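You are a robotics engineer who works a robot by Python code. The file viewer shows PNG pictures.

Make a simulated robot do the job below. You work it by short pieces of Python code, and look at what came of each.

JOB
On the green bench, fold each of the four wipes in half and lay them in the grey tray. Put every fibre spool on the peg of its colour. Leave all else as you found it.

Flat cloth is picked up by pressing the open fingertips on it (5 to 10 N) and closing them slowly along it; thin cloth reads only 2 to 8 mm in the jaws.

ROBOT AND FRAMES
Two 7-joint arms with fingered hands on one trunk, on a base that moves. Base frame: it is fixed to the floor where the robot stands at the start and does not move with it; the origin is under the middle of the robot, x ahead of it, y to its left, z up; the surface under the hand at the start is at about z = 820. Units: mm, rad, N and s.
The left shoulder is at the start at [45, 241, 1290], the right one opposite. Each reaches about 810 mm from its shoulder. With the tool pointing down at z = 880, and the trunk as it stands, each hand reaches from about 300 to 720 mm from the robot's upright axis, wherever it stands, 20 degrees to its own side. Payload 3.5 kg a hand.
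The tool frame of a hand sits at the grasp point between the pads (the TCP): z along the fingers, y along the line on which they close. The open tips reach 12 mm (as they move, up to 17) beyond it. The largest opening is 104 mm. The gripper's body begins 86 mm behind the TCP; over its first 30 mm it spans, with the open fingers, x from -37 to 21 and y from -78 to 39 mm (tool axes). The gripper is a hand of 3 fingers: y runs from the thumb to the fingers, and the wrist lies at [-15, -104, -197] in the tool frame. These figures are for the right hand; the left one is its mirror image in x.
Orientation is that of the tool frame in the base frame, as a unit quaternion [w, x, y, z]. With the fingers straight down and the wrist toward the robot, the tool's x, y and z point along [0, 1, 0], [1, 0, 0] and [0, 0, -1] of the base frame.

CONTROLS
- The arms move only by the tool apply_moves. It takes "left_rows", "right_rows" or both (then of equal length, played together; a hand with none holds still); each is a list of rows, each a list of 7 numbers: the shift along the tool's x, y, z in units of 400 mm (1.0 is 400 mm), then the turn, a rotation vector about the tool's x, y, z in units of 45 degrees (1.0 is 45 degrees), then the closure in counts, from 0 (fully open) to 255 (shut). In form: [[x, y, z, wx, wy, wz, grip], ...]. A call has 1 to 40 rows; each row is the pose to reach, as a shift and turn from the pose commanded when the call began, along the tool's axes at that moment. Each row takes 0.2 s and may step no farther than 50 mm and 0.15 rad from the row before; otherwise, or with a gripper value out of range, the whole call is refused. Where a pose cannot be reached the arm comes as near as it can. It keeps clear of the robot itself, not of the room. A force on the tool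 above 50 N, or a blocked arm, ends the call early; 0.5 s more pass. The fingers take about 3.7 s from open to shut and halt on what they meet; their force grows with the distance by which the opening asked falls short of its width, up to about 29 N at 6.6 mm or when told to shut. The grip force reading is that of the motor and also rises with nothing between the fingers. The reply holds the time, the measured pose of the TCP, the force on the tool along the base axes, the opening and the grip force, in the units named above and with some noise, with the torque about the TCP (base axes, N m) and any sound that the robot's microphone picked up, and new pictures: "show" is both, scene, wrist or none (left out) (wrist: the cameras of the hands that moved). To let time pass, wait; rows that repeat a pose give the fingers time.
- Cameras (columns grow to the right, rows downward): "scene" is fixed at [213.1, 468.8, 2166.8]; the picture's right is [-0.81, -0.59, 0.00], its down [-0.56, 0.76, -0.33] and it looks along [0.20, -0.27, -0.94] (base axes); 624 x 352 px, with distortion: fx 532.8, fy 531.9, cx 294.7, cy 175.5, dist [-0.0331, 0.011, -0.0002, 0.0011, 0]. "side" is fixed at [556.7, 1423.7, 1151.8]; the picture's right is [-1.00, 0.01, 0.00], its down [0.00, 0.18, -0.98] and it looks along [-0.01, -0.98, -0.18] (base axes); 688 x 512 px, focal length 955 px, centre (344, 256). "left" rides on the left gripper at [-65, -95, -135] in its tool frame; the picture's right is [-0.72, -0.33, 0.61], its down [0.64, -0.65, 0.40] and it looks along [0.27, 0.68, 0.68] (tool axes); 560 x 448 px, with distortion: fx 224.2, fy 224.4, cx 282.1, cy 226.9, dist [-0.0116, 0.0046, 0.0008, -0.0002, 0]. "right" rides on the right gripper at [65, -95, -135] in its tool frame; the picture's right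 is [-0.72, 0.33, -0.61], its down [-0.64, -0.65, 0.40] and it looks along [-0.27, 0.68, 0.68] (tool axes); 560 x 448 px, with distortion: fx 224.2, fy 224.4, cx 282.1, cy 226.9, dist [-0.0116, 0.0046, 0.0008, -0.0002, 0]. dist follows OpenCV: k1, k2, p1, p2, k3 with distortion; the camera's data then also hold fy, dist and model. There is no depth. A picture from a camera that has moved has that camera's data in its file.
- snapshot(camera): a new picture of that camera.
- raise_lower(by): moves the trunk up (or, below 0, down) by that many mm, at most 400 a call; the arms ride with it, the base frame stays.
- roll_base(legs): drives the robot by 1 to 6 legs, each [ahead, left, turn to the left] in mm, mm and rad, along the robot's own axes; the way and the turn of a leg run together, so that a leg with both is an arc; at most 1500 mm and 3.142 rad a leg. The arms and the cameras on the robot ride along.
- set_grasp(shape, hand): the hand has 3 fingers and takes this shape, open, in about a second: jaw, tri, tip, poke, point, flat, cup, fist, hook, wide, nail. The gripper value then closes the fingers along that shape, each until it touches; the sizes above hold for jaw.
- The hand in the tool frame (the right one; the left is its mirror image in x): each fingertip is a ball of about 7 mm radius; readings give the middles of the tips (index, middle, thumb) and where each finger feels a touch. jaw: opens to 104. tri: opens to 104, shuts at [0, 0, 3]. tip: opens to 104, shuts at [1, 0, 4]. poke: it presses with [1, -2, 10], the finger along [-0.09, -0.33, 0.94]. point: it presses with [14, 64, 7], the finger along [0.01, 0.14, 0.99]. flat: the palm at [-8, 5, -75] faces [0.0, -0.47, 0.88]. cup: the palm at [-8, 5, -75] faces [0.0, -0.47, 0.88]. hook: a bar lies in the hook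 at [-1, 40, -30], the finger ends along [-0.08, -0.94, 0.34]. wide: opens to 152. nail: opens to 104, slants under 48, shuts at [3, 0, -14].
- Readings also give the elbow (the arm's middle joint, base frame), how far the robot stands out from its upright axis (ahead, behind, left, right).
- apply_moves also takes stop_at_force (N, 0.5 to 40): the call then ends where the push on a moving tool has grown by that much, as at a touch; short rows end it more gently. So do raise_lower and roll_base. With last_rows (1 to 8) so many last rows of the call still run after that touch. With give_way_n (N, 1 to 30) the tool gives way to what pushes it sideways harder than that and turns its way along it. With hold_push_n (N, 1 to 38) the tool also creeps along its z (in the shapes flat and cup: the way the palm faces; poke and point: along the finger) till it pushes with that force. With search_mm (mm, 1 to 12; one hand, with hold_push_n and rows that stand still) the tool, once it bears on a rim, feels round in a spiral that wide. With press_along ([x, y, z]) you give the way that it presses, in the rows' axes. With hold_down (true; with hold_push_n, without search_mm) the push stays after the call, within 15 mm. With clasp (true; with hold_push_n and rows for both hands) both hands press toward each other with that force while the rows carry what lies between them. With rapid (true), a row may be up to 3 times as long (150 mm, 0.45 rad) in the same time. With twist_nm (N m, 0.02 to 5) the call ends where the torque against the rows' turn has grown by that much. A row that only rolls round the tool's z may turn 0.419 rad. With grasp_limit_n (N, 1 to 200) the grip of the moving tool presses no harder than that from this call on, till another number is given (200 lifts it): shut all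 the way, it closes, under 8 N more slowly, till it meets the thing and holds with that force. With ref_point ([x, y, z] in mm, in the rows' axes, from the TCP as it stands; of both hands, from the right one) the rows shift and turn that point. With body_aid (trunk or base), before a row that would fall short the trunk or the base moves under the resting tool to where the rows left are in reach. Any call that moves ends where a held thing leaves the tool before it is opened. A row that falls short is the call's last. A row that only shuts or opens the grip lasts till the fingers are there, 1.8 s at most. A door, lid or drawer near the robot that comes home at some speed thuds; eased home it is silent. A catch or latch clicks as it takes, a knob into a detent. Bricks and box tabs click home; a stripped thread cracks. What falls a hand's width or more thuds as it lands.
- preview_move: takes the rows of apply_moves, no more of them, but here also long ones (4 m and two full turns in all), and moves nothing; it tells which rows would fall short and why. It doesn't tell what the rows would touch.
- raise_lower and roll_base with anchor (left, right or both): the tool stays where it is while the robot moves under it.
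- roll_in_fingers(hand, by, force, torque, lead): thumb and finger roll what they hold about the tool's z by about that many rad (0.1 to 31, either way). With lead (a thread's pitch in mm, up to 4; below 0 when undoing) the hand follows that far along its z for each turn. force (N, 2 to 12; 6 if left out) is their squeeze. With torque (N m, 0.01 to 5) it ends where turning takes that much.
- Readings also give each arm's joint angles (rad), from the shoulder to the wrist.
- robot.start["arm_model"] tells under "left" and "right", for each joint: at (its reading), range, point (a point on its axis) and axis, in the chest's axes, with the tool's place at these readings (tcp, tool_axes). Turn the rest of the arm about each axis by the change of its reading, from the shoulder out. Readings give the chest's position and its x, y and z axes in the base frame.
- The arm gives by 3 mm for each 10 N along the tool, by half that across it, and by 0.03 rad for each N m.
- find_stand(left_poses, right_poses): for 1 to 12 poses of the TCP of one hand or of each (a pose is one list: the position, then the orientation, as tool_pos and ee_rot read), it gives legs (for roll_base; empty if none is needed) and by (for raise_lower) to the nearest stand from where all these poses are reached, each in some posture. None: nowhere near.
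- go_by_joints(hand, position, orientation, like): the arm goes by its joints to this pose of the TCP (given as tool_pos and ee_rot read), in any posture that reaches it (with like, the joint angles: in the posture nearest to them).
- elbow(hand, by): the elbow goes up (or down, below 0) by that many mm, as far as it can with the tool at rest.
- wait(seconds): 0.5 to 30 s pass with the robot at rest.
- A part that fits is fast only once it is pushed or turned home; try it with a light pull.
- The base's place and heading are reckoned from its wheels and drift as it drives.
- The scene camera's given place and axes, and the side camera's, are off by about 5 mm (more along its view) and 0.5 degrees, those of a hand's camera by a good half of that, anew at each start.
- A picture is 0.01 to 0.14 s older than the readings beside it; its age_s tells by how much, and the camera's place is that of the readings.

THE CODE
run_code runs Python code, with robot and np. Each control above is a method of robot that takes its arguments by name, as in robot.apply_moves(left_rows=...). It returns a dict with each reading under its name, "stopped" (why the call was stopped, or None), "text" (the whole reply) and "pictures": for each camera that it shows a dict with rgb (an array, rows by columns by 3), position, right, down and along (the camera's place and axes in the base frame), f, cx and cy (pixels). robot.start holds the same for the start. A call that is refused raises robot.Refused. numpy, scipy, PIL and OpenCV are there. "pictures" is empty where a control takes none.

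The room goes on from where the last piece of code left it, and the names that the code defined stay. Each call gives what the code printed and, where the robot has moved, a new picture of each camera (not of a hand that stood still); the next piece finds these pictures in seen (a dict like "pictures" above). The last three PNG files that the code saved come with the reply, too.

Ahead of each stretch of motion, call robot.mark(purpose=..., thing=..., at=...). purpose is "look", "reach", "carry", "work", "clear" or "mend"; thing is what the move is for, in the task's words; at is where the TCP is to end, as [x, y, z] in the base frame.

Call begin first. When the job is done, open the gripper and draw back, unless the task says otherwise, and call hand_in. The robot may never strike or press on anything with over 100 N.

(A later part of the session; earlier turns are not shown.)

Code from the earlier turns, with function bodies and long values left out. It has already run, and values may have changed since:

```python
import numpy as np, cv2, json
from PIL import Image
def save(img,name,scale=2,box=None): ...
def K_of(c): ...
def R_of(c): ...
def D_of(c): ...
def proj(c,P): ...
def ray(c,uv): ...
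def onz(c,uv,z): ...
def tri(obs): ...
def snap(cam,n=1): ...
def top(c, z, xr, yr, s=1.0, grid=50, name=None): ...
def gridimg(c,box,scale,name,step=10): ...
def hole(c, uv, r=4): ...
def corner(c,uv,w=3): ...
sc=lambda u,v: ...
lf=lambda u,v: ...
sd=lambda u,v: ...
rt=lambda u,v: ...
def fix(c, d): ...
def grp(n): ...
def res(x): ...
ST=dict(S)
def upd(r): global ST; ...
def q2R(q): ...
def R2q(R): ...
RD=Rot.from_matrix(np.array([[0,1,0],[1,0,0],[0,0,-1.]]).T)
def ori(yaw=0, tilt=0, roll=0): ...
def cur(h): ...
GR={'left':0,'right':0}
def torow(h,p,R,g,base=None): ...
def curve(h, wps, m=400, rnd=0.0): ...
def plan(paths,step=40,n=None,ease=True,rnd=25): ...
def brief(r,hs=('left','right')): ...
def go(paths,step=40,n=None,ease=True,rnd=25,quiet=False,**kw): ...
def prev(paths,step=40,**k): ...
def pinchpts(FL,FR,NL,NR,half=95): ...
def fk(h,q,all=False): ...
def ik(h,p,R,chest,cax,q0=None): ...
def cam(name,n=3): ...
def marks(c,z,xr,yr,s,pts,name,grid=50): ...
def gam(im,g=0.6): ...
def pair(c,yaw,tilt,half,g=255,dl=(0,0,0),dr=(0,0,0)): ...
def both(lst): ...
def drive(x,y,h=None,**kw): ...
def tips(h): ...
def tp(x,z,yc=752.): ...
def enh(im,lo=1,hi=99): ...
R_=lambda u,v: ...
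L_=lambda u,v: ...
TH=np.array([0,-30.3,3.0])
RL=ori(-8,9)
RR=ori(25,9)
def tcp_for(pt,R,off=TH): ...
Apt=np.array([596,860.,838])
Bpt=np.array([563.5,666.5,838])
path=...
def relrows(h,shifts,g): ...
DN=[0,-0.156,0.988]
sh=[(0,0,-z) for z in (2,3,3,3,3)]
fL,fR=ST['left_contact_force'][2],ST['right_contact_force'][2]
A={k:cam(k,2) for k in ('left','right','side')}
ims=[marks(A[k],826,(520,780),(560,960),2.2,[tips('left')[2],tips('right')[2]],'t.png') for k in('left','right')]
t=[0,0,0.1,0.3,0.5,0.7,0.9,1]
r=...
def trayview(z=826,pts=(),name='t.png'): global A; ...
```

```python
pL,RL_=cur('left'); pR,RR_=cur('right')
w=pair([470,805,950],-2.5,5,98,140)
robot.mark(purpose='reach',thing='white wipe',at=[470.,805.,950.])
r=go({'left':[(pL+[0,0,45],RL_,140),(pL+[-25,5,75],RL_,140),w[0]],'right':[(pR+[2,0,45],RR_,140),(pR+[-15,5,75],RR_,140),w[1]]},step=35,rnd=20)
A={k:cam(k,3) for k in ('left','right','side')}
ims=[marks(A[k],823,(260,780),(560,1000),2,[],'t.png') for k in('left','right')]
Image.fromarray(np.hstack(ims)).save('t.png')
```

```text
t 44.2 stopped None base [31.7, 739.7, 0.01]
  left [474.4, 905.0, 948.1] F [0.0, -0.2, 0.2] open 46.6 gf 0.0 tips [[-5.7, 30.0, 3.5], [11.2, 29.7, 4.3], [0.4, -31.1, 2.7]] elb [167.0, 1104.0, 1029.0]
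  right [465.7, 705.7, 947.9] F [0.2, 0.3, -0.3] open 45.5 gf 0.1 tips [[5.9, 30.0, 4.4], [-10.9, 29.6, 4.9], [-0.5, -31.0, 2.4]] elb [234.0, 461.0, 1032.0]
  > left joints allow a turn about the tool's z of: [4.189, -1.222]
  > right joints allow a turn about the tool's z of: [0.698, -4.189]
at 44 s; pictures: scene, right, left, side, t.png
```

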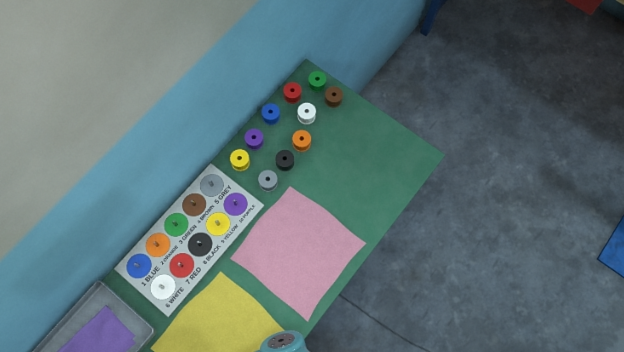

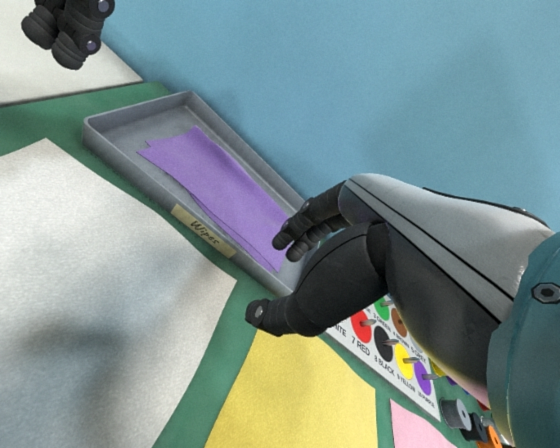

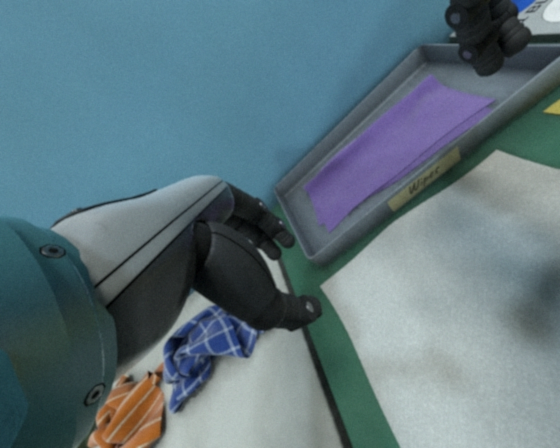

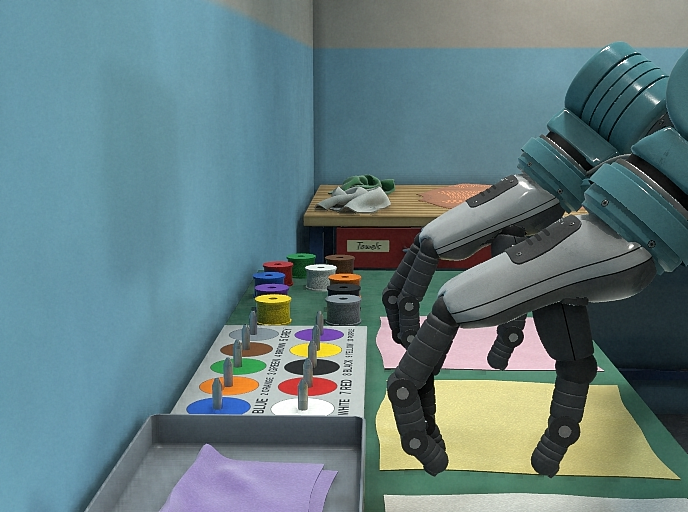

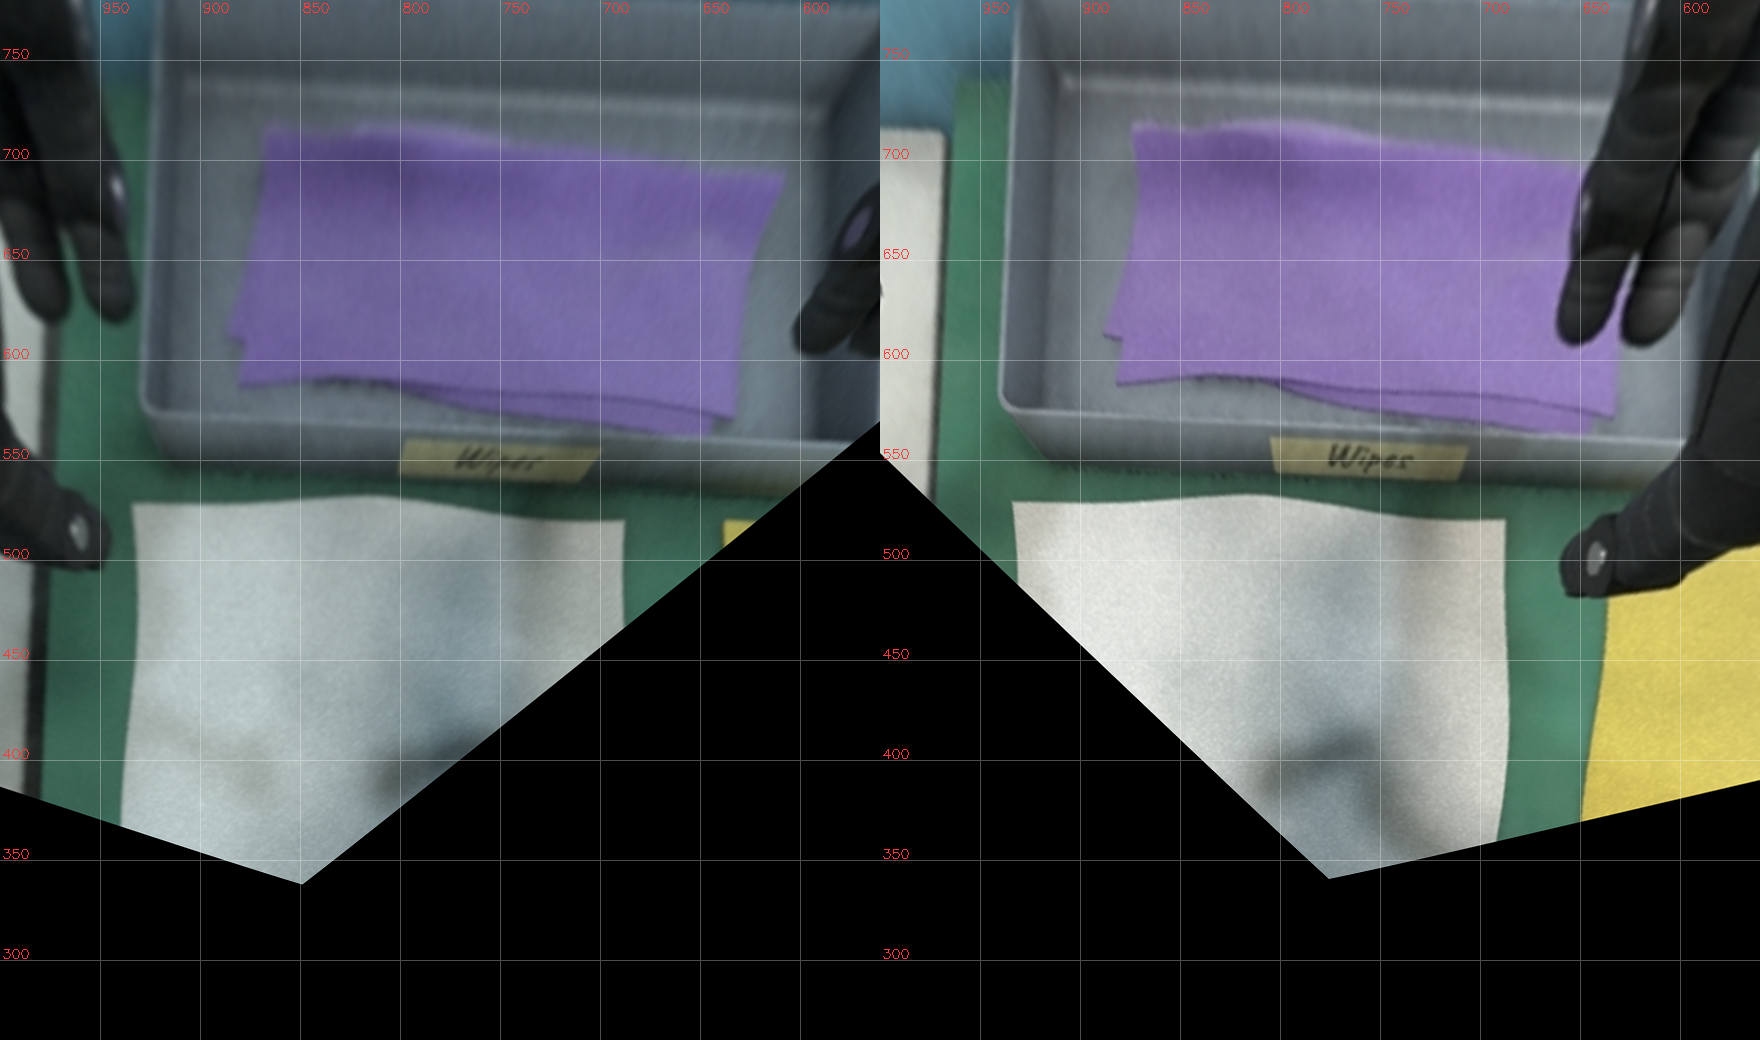

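```python
def press_on(c,yaw,thing,half=97,g=140,F=8.5,via=None):
    robot.mark(purpose='reach',thing=thing,at=[float(c[0]),float(c[1]),832.])
    lst=(via or [])+[pair([c[0]+3,c[1],865],yaw,0,half,g),pair([c[0],c[1],838],yaw,0,half,g)]
    r=go(both(lst),step=32,rnd=18)
    rows=[[0,0,z/400,0,0,0,g] for z in (2.5,3.5,3.5,3.5,3.5)]
    r=upd(robot.apply_moves(left_rows=rows,right_rows=rows,hold_push_n=F)); brief(r); return r
cw=np.array([398.6,812.5]); yw=-2.1
r=press_on(cw,yw,'white wipe')
A={k:cam(k,2) for k in ('left','right')}
ims=[marks(A[k],822.5,(250,560),(660,980),2.5,[cur('left')[0],cur('right')[0]],'t.png') for k in('left','right')]
Image.fromarray(np.hstack(ims)).save('t.png')
```

```text
t 46.1 stopped None base [31.7, 739.7, 0.01]
  left [402.5, 909.3, 837.6] F [0.0, -0.2, 0.3] open 46.6 gf 0.0 tips [[-5.7, 30.0, 3.5], [11.2, 29.7, 4.3], [0.4, -31.1, 2.7]] elb [90.0, 1115.0, 1019.0]
  right [395.2, 716.2, 838.3] F [0.3, -0.2, 0.4] open 45.5 gf 0.0 tips [[5.9, 30.0, 4.4], [-10.9, 29.6, 4.9], [-0.5, -31.0, 2.4]] elb [174.0, 451.0, 1006.0]
  > left joints allow a turn about the tool's z of: [4.363, -1.222]
  > right joints allow a turn about the tool's z of: [0.698, -4.363]
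t 47.6 stopped None base [31.7, 739.7, 0.01]
  left [402.7, 909.0, 832.7] F [-0.7, 0.1, 9.6] open 45.8 gf 0.0 tips [[-5.7, 30.0, 3.5], [11.2, 29.7, 4.3], [1.3, -31.1, 3.4]] elb [89.0, 1114.0, 1018.0]
  right [395.2, 716.5, 832.7] F [-0.2, -0.2, 7.1] open 47.3 gf 0.2 tips [[5.9, 30.0, 4.4], [-10.9, 29.6, 4.9], [0.1, -31.3, 1.7]] elb [172.0, 451.0, 1005.0]
  > left joints allow a turn about the tool's z of: [4.363, -1.047]
  > right joints allow a turn about the tool's z of: [0.698, -4.363]
at 48 s; pictures: scene, right, left, side, t.png
```

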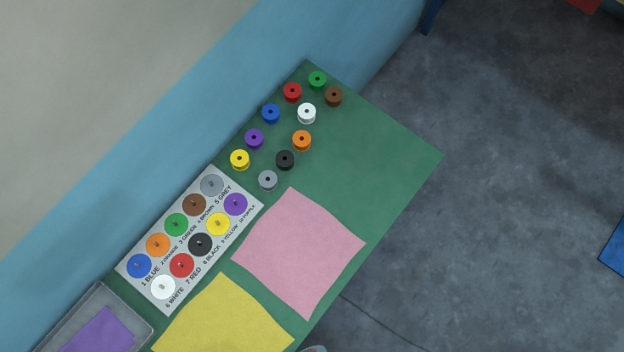

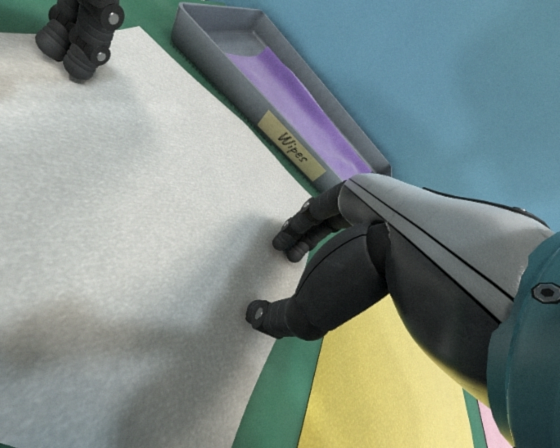

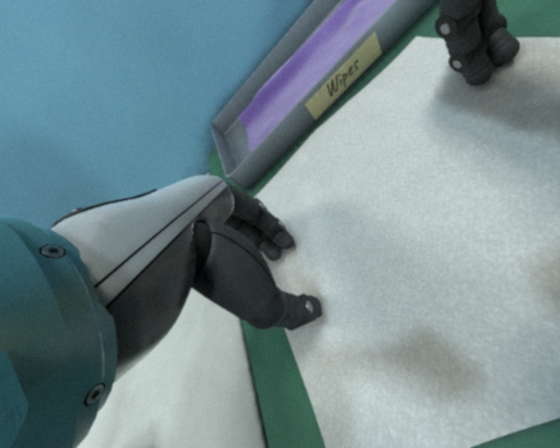

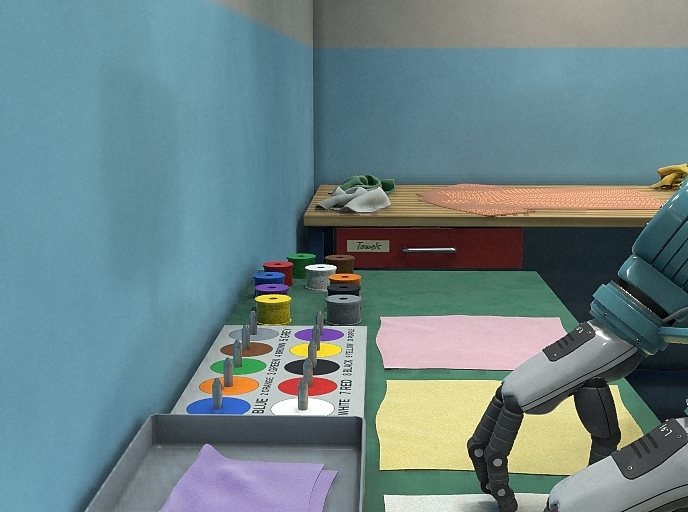

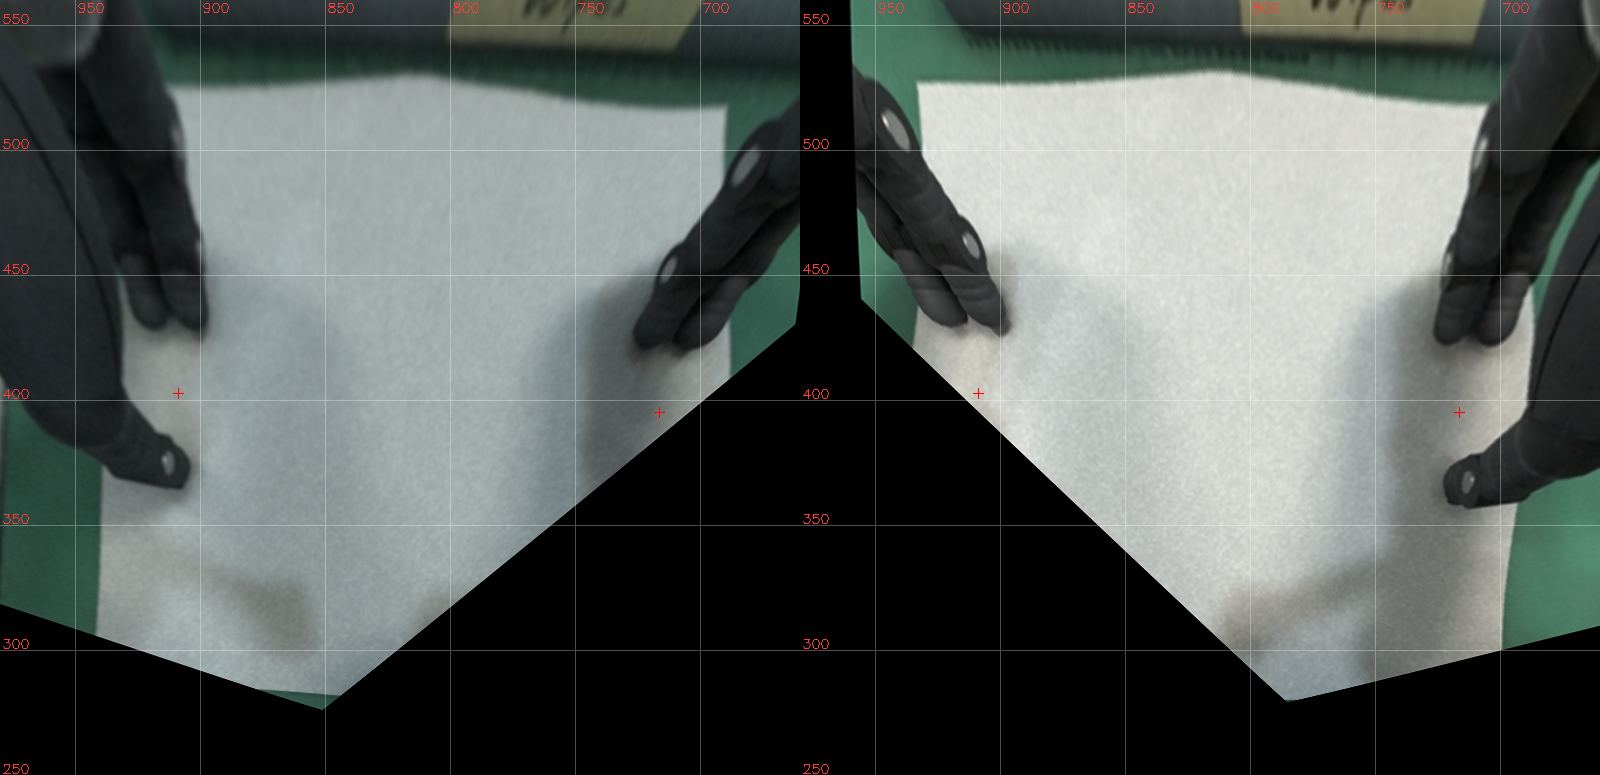

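```python
robot.mark(purpose='work',thing='white wipe',at=[398.6,812.5,832.])
rows=[[0,0,0,0,0,0,255]]*3
r=upd(robot.apply_moves(left_rows=rows,right_rows=rows,hold_push_n=8.5,grasp_limit_n=13)); brief(r); GR.update(left=255,right=255)
A={k:cam(k,2) for k in ('left','right')}
ims=[marks(A[k],822.5,(250,560),(660,980),2.5,[cur('left')[0],cur('right')[0]],'t.png') for k in('left','right')]
Image.fromarray(np.hstack(ims)).save('t.png')
```

```text
t 49.8 stopped stopped in row 1 (left hand): the held thing left the tool; the commanded pose is now the measured one base [31.6, 739.7, 0.01]
  left [404.1, 908.5, 832.9] F [-0.7, 0.2, 4.1] open 15.0 gf 0.0 tips [[-5.2, 8.0, 3.7], [11.1, 26.4, 4.8], [0.6, -13.9, 3.0]] elb [88.0, 1114.0, 1018.0]
  right [396.6, 716.5, 833.8] F [-0.2, 0.2, -0.2] open 21.1 gf 12.6 tips [[5.1, -2.2, 0.8], [-10.6, 22.1, 1.4], [0.7, -11.9, 0.2]] elb [173.0, 451.0, 1006.0]
  > left joints allow a turn about the tool's z of: [4.363, -1.047]
  > right joints allow a turn about the tool's z of: [0.698, -4.363]
  > stopped in row 1 (left hand): the held thing left the tool; the commanded pose is now the measured one
at 50 s; pictures: scene, right, left, side, t.png
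```

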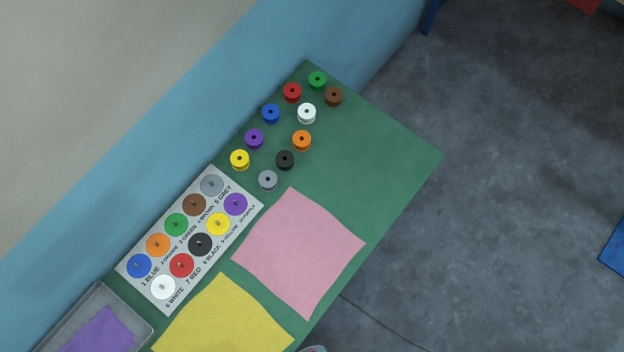

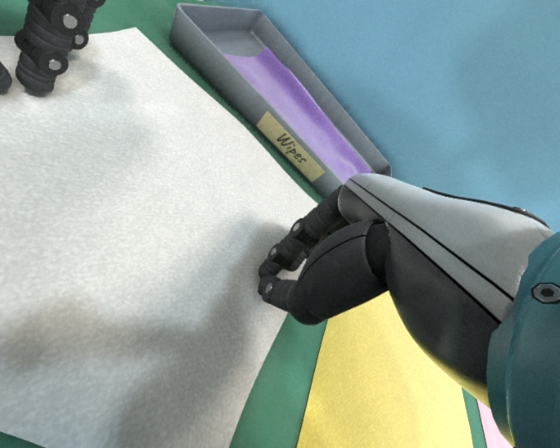

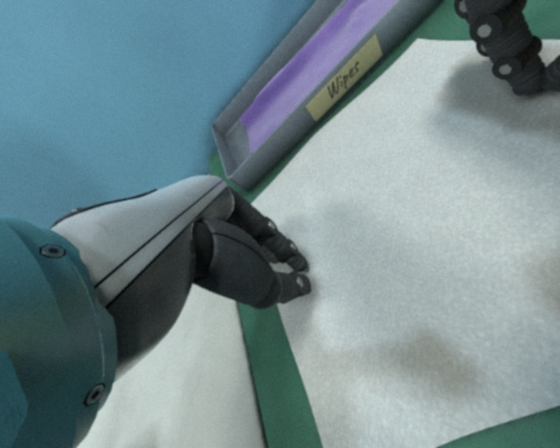

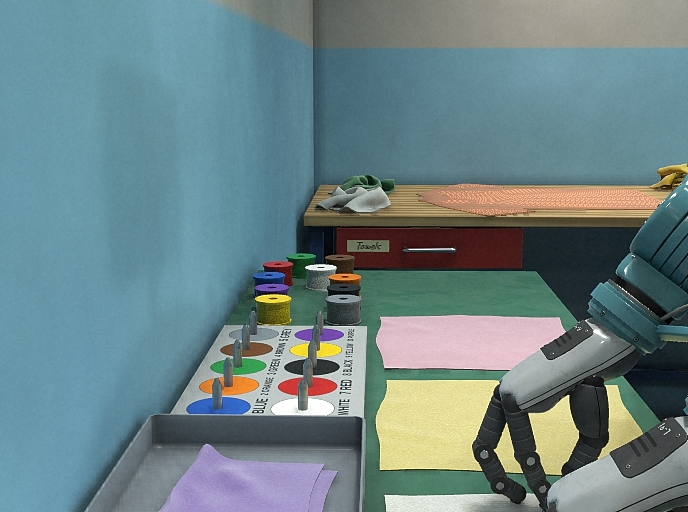

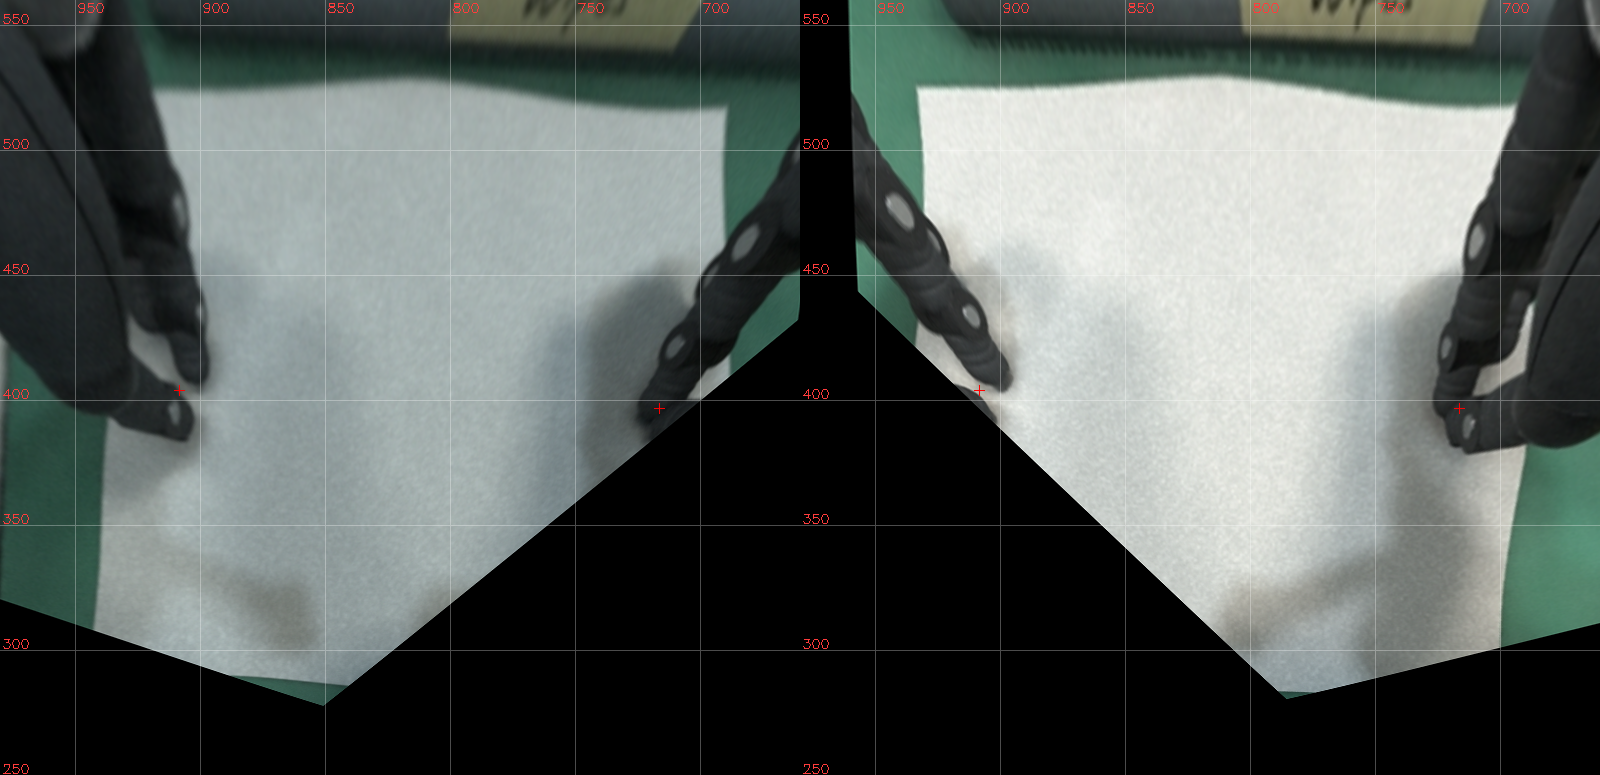

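```python
A={k:cam(k,8) for k in ('left','right','side')}
ims=[]
for k in('left','right'):
    c=dict(A[k]); g=c['rgb'].astype(np.float32).mean(2); g=cv2.GaussianBlur(g,(0,0),1.5)
    m=g>90; lo,hi=np.percentile(g[m&(c['rgb'][...,0]>0.8*c['rgb'][...,2])],[15,99.5])
    c['rgb']=np.repeat(np.clip((g-lo)/(hi-lo)*255,0,255).astype(np.uint8)[...,None],3,2)
    ims.append(marks(c,822.5,(250,560),(660,980),2.5,[cur('left')[0],cur('right')[0]],'t.png'))
Image.fromarray(np.hstack(ims)).save('t.png')
save(A['side']['rgb'],'a.png',6,(140,420,380,512))
save(A['side']['rgb'],'b.png',5,(380,400,688,512))
```

```text
at 51 s; pictures: t.png, a.png, b.png
```

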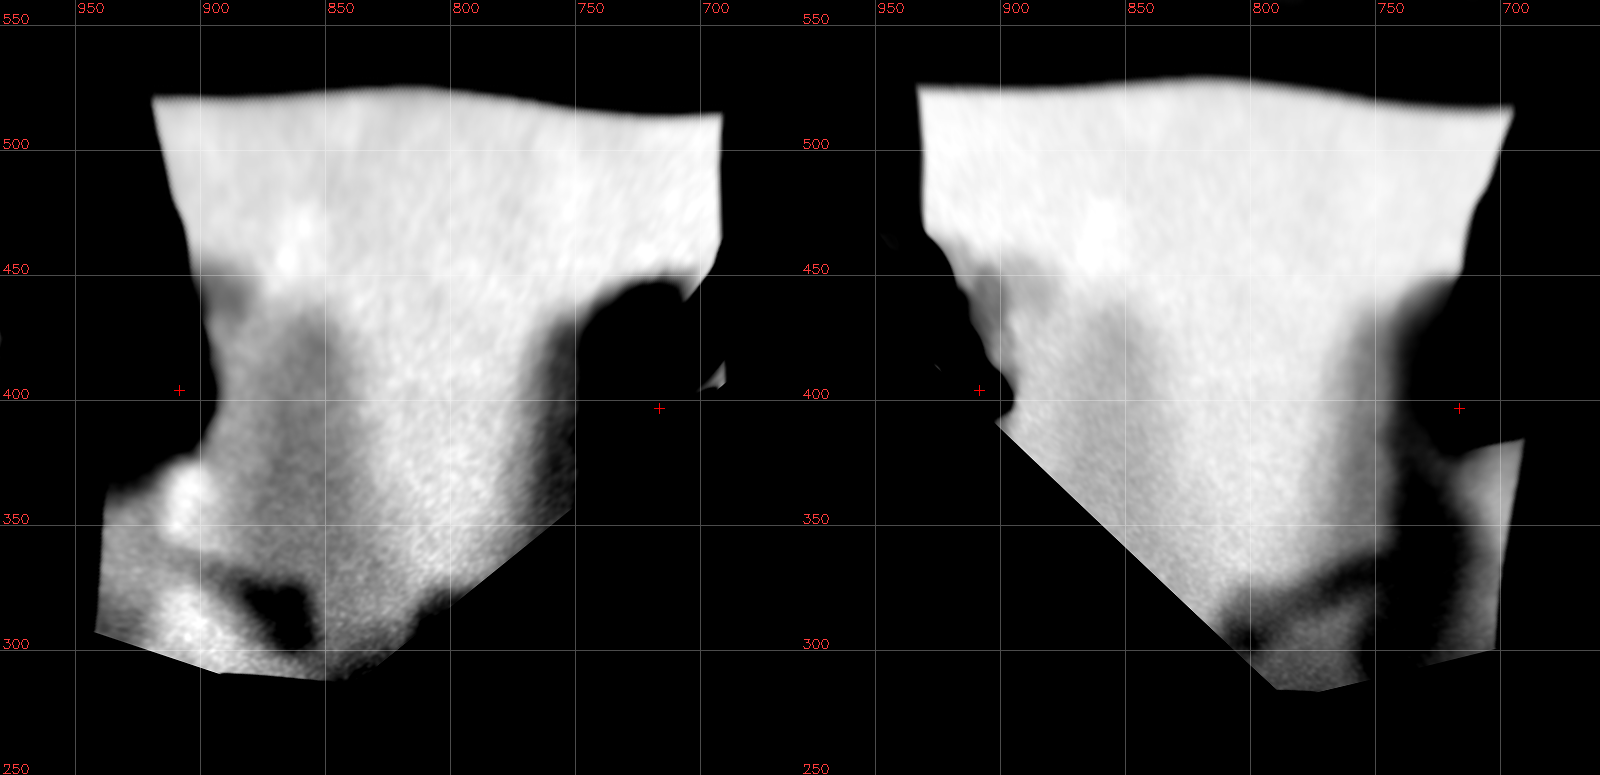

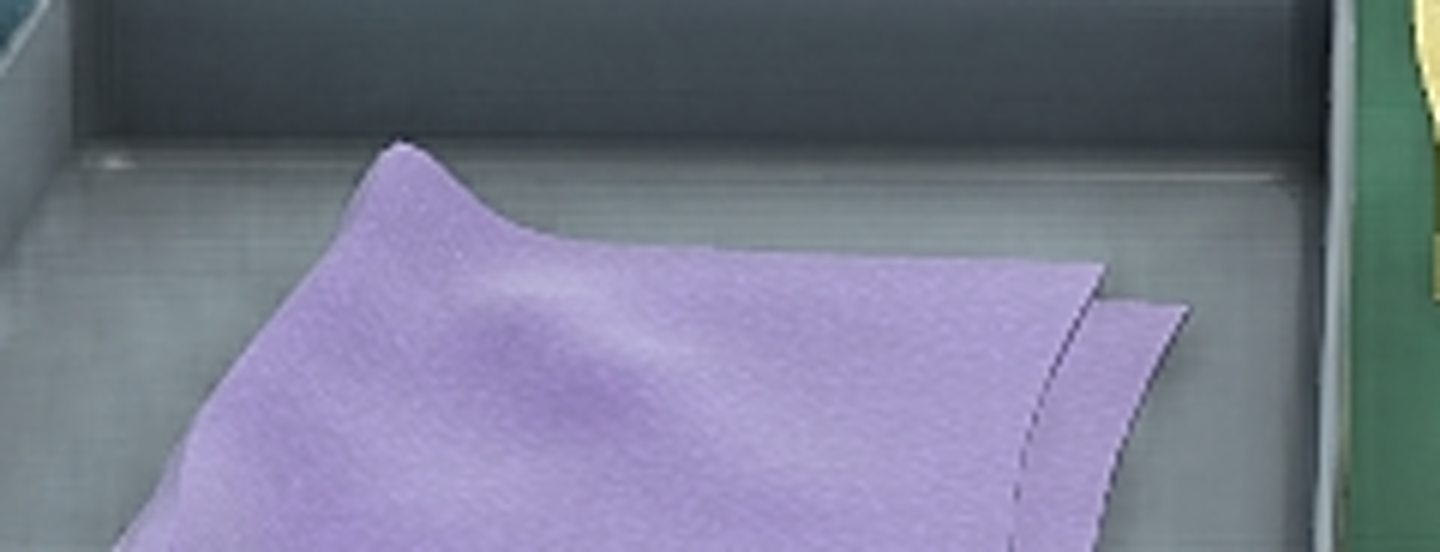

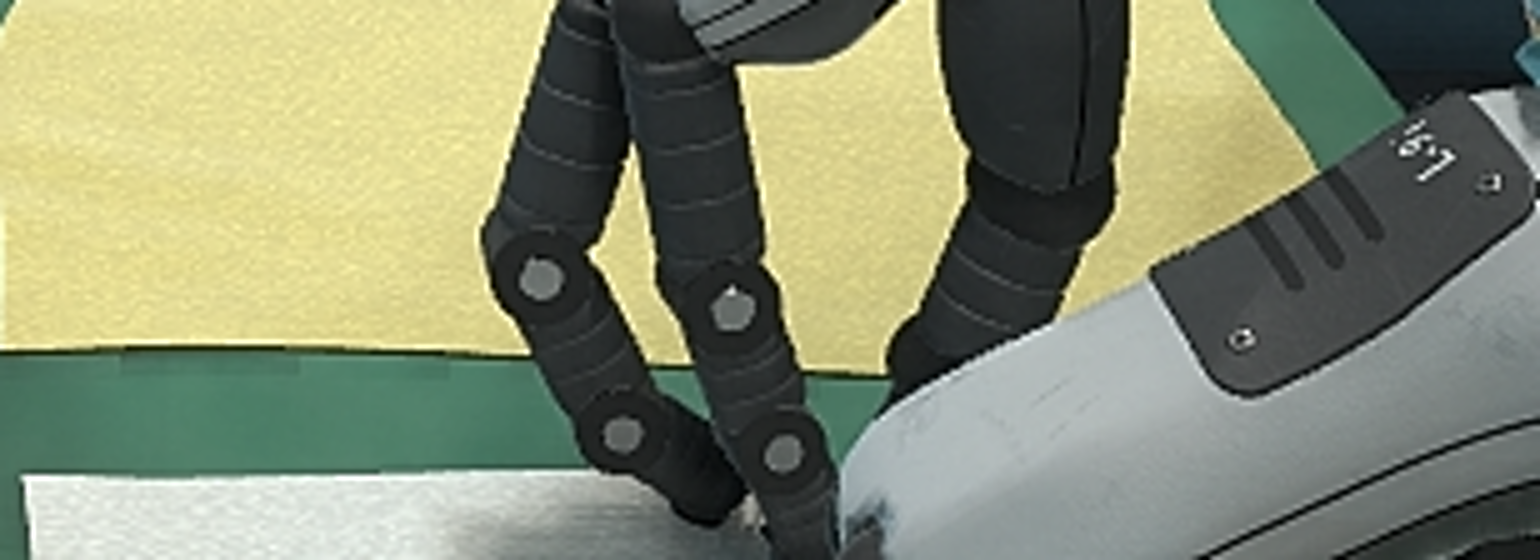

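```python
def lvl(c,yaw,z,half,g,tl=1.3,tr=1.6,ro=2.5):
    u=np.array([-np.sin(np.radians(yaw)),np.cos(np.radians(yaw)),0]); c=np.array([c[0],c[1],z],float)
    return (c+half*u,ori(yaw,tl,ro),g),(c-half*u,ori(yaw,tr,-ro),g)
w=lvl(cw,yw,838,96,100)
print(w[0][1].apply([[-5.7,38,3.6],[11.2,38,4.3],[0,-38,3]]).round(1),w[1][1].apply([[5.9,38,4.1],[-10.9,38,4.7],[0,-38,2.8]]).round(1))
cw=np.array([400.5,812.5])
robot.mark(purpose='mend',thing='white wipe',at=[400.5,812.5,832.])
rows={}
for i,h in enumerate(('left','right')):
    p0,R0=cur(h); w=lvl(cw,yw,838,96,100)[i]
    rows[h+'_rows']=[torow(h,p0+[0,0,7],R0,235)]+[torow(h,w[0]+[0,0,z],w[1],100) for z in (5,6,6,5,4,3,2,1,0)]
r=upd(robot.apply_moves(**rows)); brief(r); GR.update(left=100,right=100)
m0={h:(np.array(ST[h+'_contact_force']),np.array(ST[h+'_moment'])) for h in('left','right')}
rows=[[0,0,z/400,0,0,0,100] for z in (3,4,4,4,4,4)]
r=upd(robot.apply_moves(left_rows=rows,right_rows=rows,hold_push_n=10)); brief(r)
for h in('left','right'): print(h,m0[h],ST[h+'_moment'],ST.get(h+'_mean force'))
```

```text
[[ 37.8  -6.9  -3. ]
 [ 38.5  10.   -2.9]
 [-37.9   1.5  -3.9]] [[ 38.3   4.3  -3.3]
 [ 37.7 -12.5  -3.2]
 [-37.9   1.3  -3.9]]
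t 53.0 stopped None base [31.7, 739.7, 0.01]
  left [404.6, 908.8, 836.6] F [0.0, -0.3, 0.1] open 64.3 gf 0.0 tips [[-6.1, 38.2, 4.0], [10.8, 38.9, 3.7], [0.2, -39.9, 3.3]] elb [90.0, 1107.0, 1015.0]
  right [397.4, 716.9, 838.0] F [0.2, 0.1, 0.1] open 62.4 gf 0.0 tips [[6.1, 39.2, 4.6], [-11.3, 39.5, 4.1], [0.8, -39.8, 3.3]] elb [175.0, 459.0, 1005.0]
  > left joints allow a turn about the tool's z of: [4.363, -1.047]
  > right joints allow a turn about the tool's z of: [0.698, -4.363]
t 54.7 stopped None base [31.7, 739.7, 0.01]
  left [404.7, 908.2, 832.2] F [-0.4, -0.1, 8.7] open 62.4 gf 0.1 tips [[-6.5, 39.4, 3.4], [10.8, 38.9, 3.7], [1.6, -40.3, 3.1]] elb [91.0, 1106.0, 1014.0]
  right [397.9, 717.3, 833.1] F [-0.9, -0.4, 10.5] open 63.6 gf 0.0 tips [[6.1, 39.2, 4.6], [-11.3, 39.5, 4.1], [0.8, -39.8, 3.3]] elb [175.0, 460.0, 1005.0]
  > left joints allow a turn about the tool's z of: [4.363, -1.047]
  > right joints allow a turn about the tool's z of: [0.698, -4.363]
left (array([ 0. , -0.3,  0.1]), array([0.03, 0.01, 0.02])) [0.03, 0.26, -0.03] [0.02, -0.57, 10.75]
right (array([0.2, 0.1, 0.1]), array([-0.01,  0.04,  0.  ])) [0.0, 0.43, 0.02] [-0.09, -0.04, 11.59]
at 55 s; pictures: scene, right, left, side
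```

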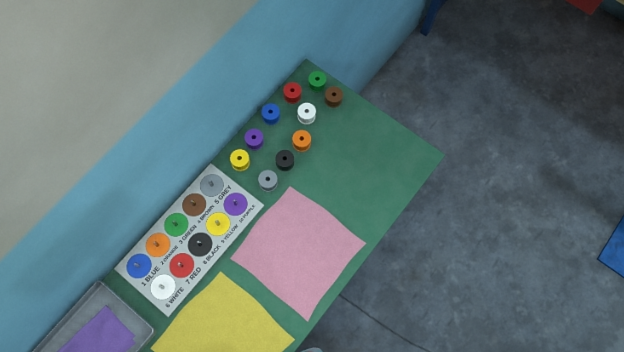

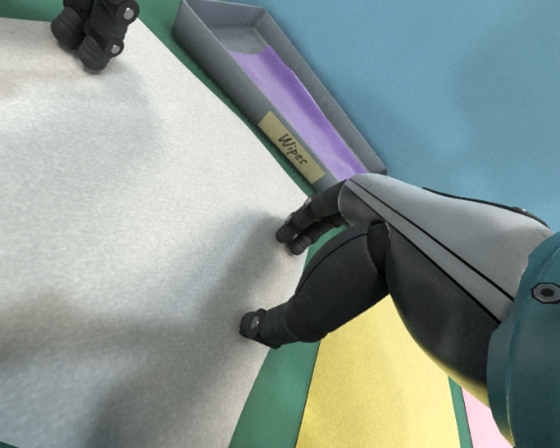

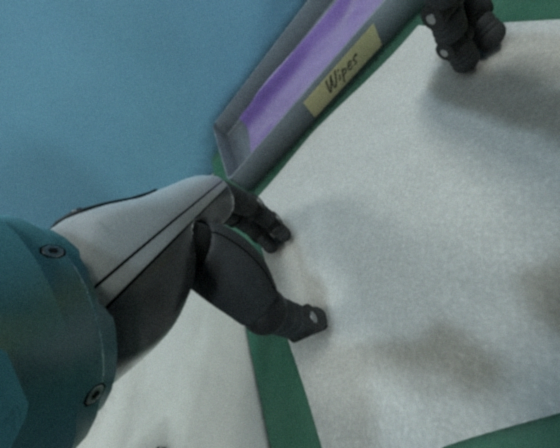

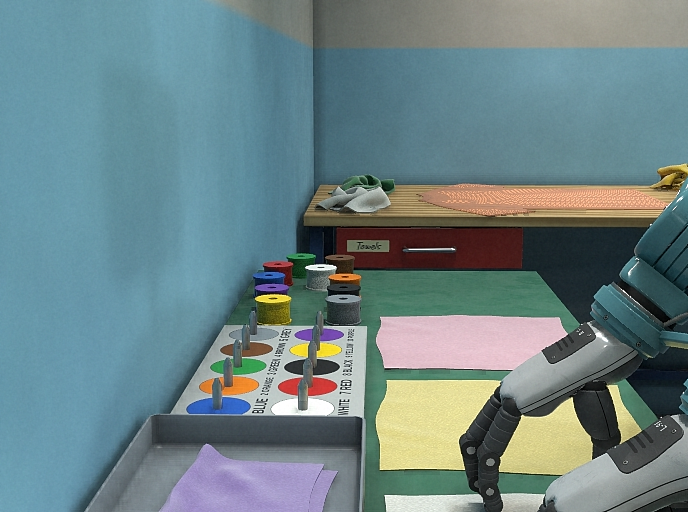

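```python
rl=[[0,0,0,0.75/45,0,0,100]]*3; rr_=[[0,0,0,1.15/45,0,0,100]]*3
r=upd(robot.apply_moves(left_rows=rl,right_rows=rr_,hold_push_n=10)); brief(r)
for h in('left','right'): print(h,m0[h],ST[h+'_moment'],ST.get(h+'_mean force'),(cur(h)[1]*RD.inv()).as_euler('ZYX',degrees=True).round(2))
```

```text
t 55.8 stopped None base [31.7, 739.7, 0.01]
  left [403.9, 908.2, 832.4] F [-1.0, -0.2, 9.1] open 55.1 gf 1.6 tips [[-6.0, 34.2, 5.1], [11.3, 34.0, 3.2], [-0.5, -34.9, 3.2]] elb [91.0, 1106.0, 1014.0]
  right [397.5, 716.8, 832.5] F [-1.2, -1.4, 9.5] open 62.2 gf 0.0 tips [[6.1, 39.2, 4.6], [-11.3, 39.5, 4.1], [0.8, -39.8, 3.3]] elb [175.0, 461.0, 1005.0]
  > left joints allow a turn about the tool's z of: [4.363, -1.047]
  > right joints allow a turn about the tool's z of: [0.698, -4.363]
left (array([ 0. , -0.3,  0.1]), array([0.03, 0.01, 0.02])) [0.01, 0.16, 0.03] [-0.87, -0.19, 9.21] [-1.95 -0.53  2.2 ]
right (array([0.2, 0.1, 0.1]), array([-0.01,  0.04,  0.  ])) [0.01, 0.23, 0.09] [-1.11, -0.98, 8.87] [-2.18 -0.29 -2.35]
at 56 s; pictures: scene, left, side
```

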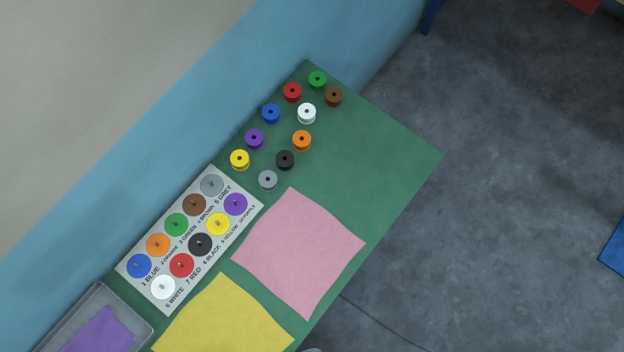

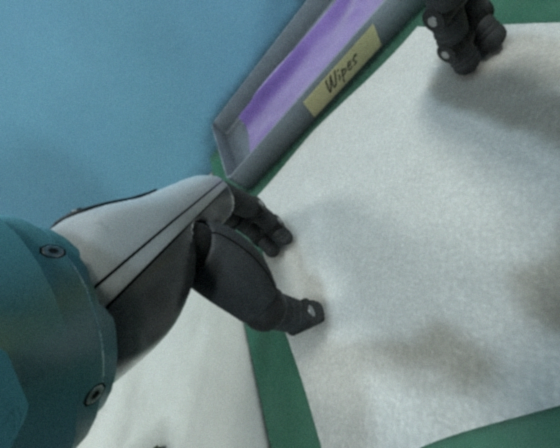

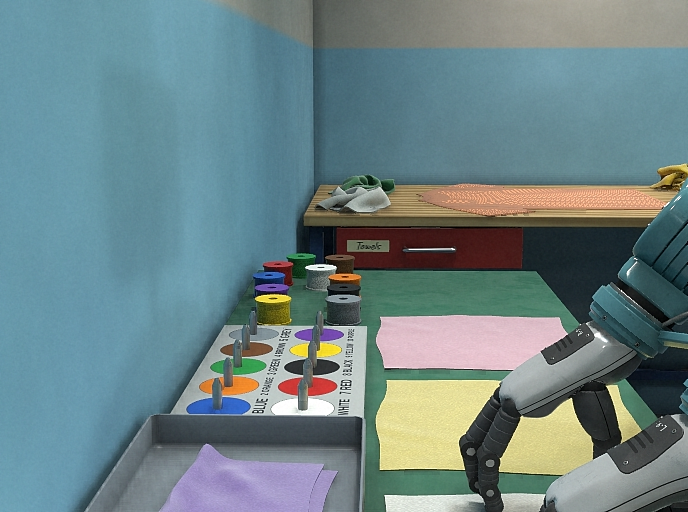

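```python
robot.mark(purpose='work',thing='white wipe',at=[400.5,812.5,831.])
rows=[[0,0,z/400,0.5/45,0,0,255] for z in np.linspace(0.2,2.0,11)]
r=upd(robot.apply_moves(left_rows=rows,right_rows=rows,grasp_limit_n=13)); brief(r); GR.update(left=255,right=255)
def wipeview(c,name='t.png'):
    global A
    A={k:cam(k,2) for k in ('left','right')}
    ims=[marks(A[k],822.5,(c[0]-150,c[0]+160),(c[1]-155,c[1]+165),2.5,[cur('left')[0],cur('right')[0]],name) for k in('left','right')]
    Image.fromarray(np.hstack(ims)).save(name)
wipeview(cw); print(ST['left_moment'],ST['right_moment'])
```

```text
t 58.5 stopped None base [31.7, 739.7, 0.01]
  left [407.3, 908.7, 831.7] F [1.8, -0.6, 11.8] open 12.8 gf 13.2 tips [[-5.8, 12.4, 4.2], [11.1, 9.3, 1.3], [-2.1, -6.5, 0.7]] elb [93.0, 1105.0, 1014.0]
  right [400.7, 717.7, 831.1] F [4.0, 1.0, 6.9] open 18.2 gf 13.1 tips [[5.0, 12.9, 2.4], [-10.5, 6.7, 2.1], [0.9, -8.8, -0.4]] elb [176.0, 462.0, 1005.0]
  > left joints allow a turn about the tool's z of: [4.363, -1.047]
  > right joints allow a turn about the tool's z of: [0.698, -4.189]
[-0.03, -0.2, 0.07] [0.07, -0.19, 0.0]
at 59 s; pictures: scene, right, left, side, t.png
```

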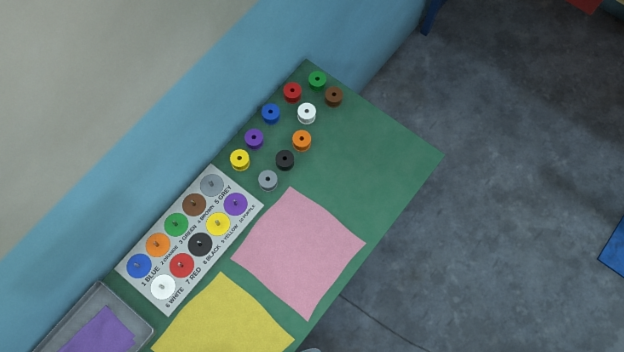

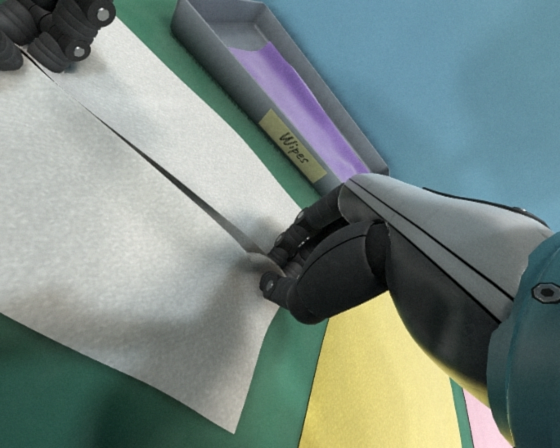

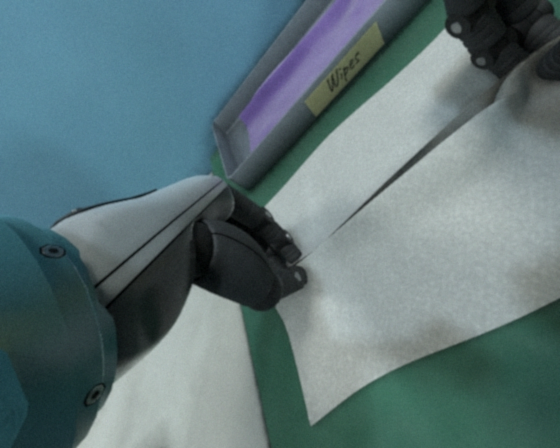

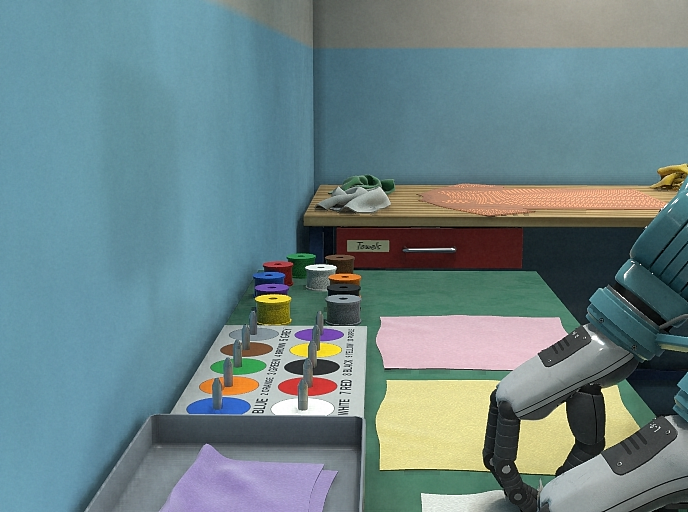

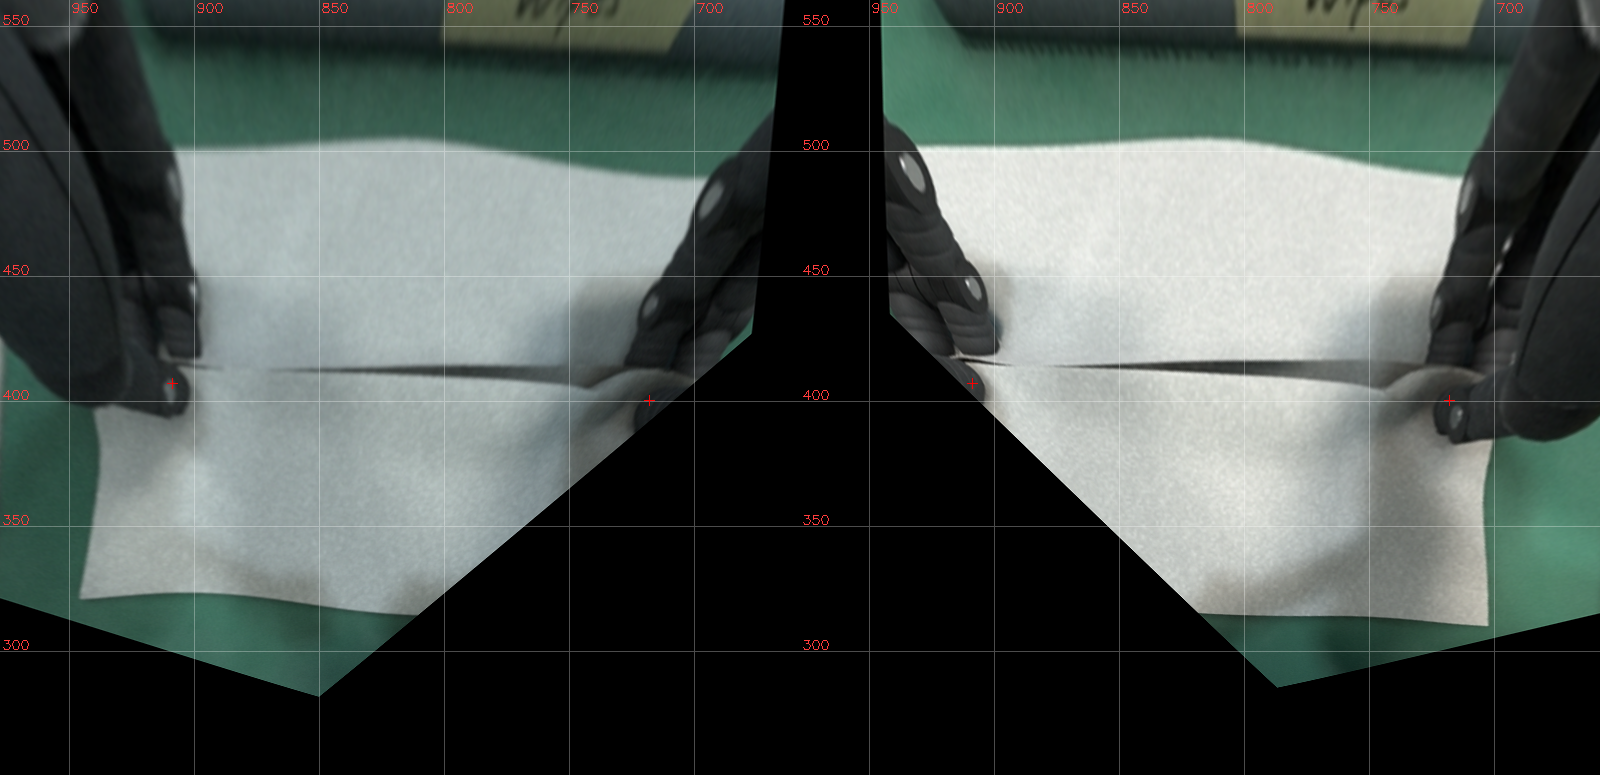

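```python
def lift(thing,end,yaw,tilt_end=8,stretch=1.0):
    pL,RL_=cur('left'); pR,RR_=cur('right'); c=(pL+pR)/2; d=pL-pR; half=np.linalg.norm(d[:2])/2; y0=np.degrees(np.arctan2(-d[0],d[1]))
    robot.mark(purpose='work',thing=thing,at=list(map(float,end)))
    a=pair([c[0],c[1],850],y0,0,half); b=pair([c[0],c[1],935],y0,0,half+stretch); e=pair(end,yaw,tilt_end,half+stretch)
    ra,_=plan(both([a,b,e]),step=22,rnd=15)
    pre={h:[torow(h,cur(h)[0]+[0,0,z],cur(h)[1],255) for z in (2,3.5)] for h in('left','right')}
    r=upd(robot.apply_moves(left_rows=pre['left']+ra['left_rows'],right_rows=pre['right']+ra['right_rows'],grasp_limit_n=16)); brief(r)
    return half+stretch
H=lift('white wipe',[440,790,985],-2.5)
A={k:cam(k,2) for k in ('left','right','side')}
save(A['side']['rgb'],'a.png',3,(380,250,688,512))
```

```text
t 61.9 stopped None base [31.7, 739.7, 0.01]
  left [442.3, 886.3, 979.2] F [-0.1, -2.1, -0.7] open 6.5 gf 16.3 tips [[-6.2, 9.7, 4.3], [9.5, 6.8, 1.5], [-0.7, -5.3, 1.4]] elb [157.0, 1089.0, 1019.0]
  right [434.6, 693.4, 980.5] F [-0.2, 2.8, -0.6] open 0.0 gf 16.3 tips [[5.9, 6.0, 3.8], [-11.5, 0.7, 5.6], [1.5, -10.4, 1.8]] elb [222.0, 455.0, 1026.0]
  > left joints allow a turn about the tool's z of: [4.538, -0.873]
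  > right joints allow a turn about the tool's z of: [0.524, -4.538]
at 62 s; pictures: scene, right, left, side, a.png
```

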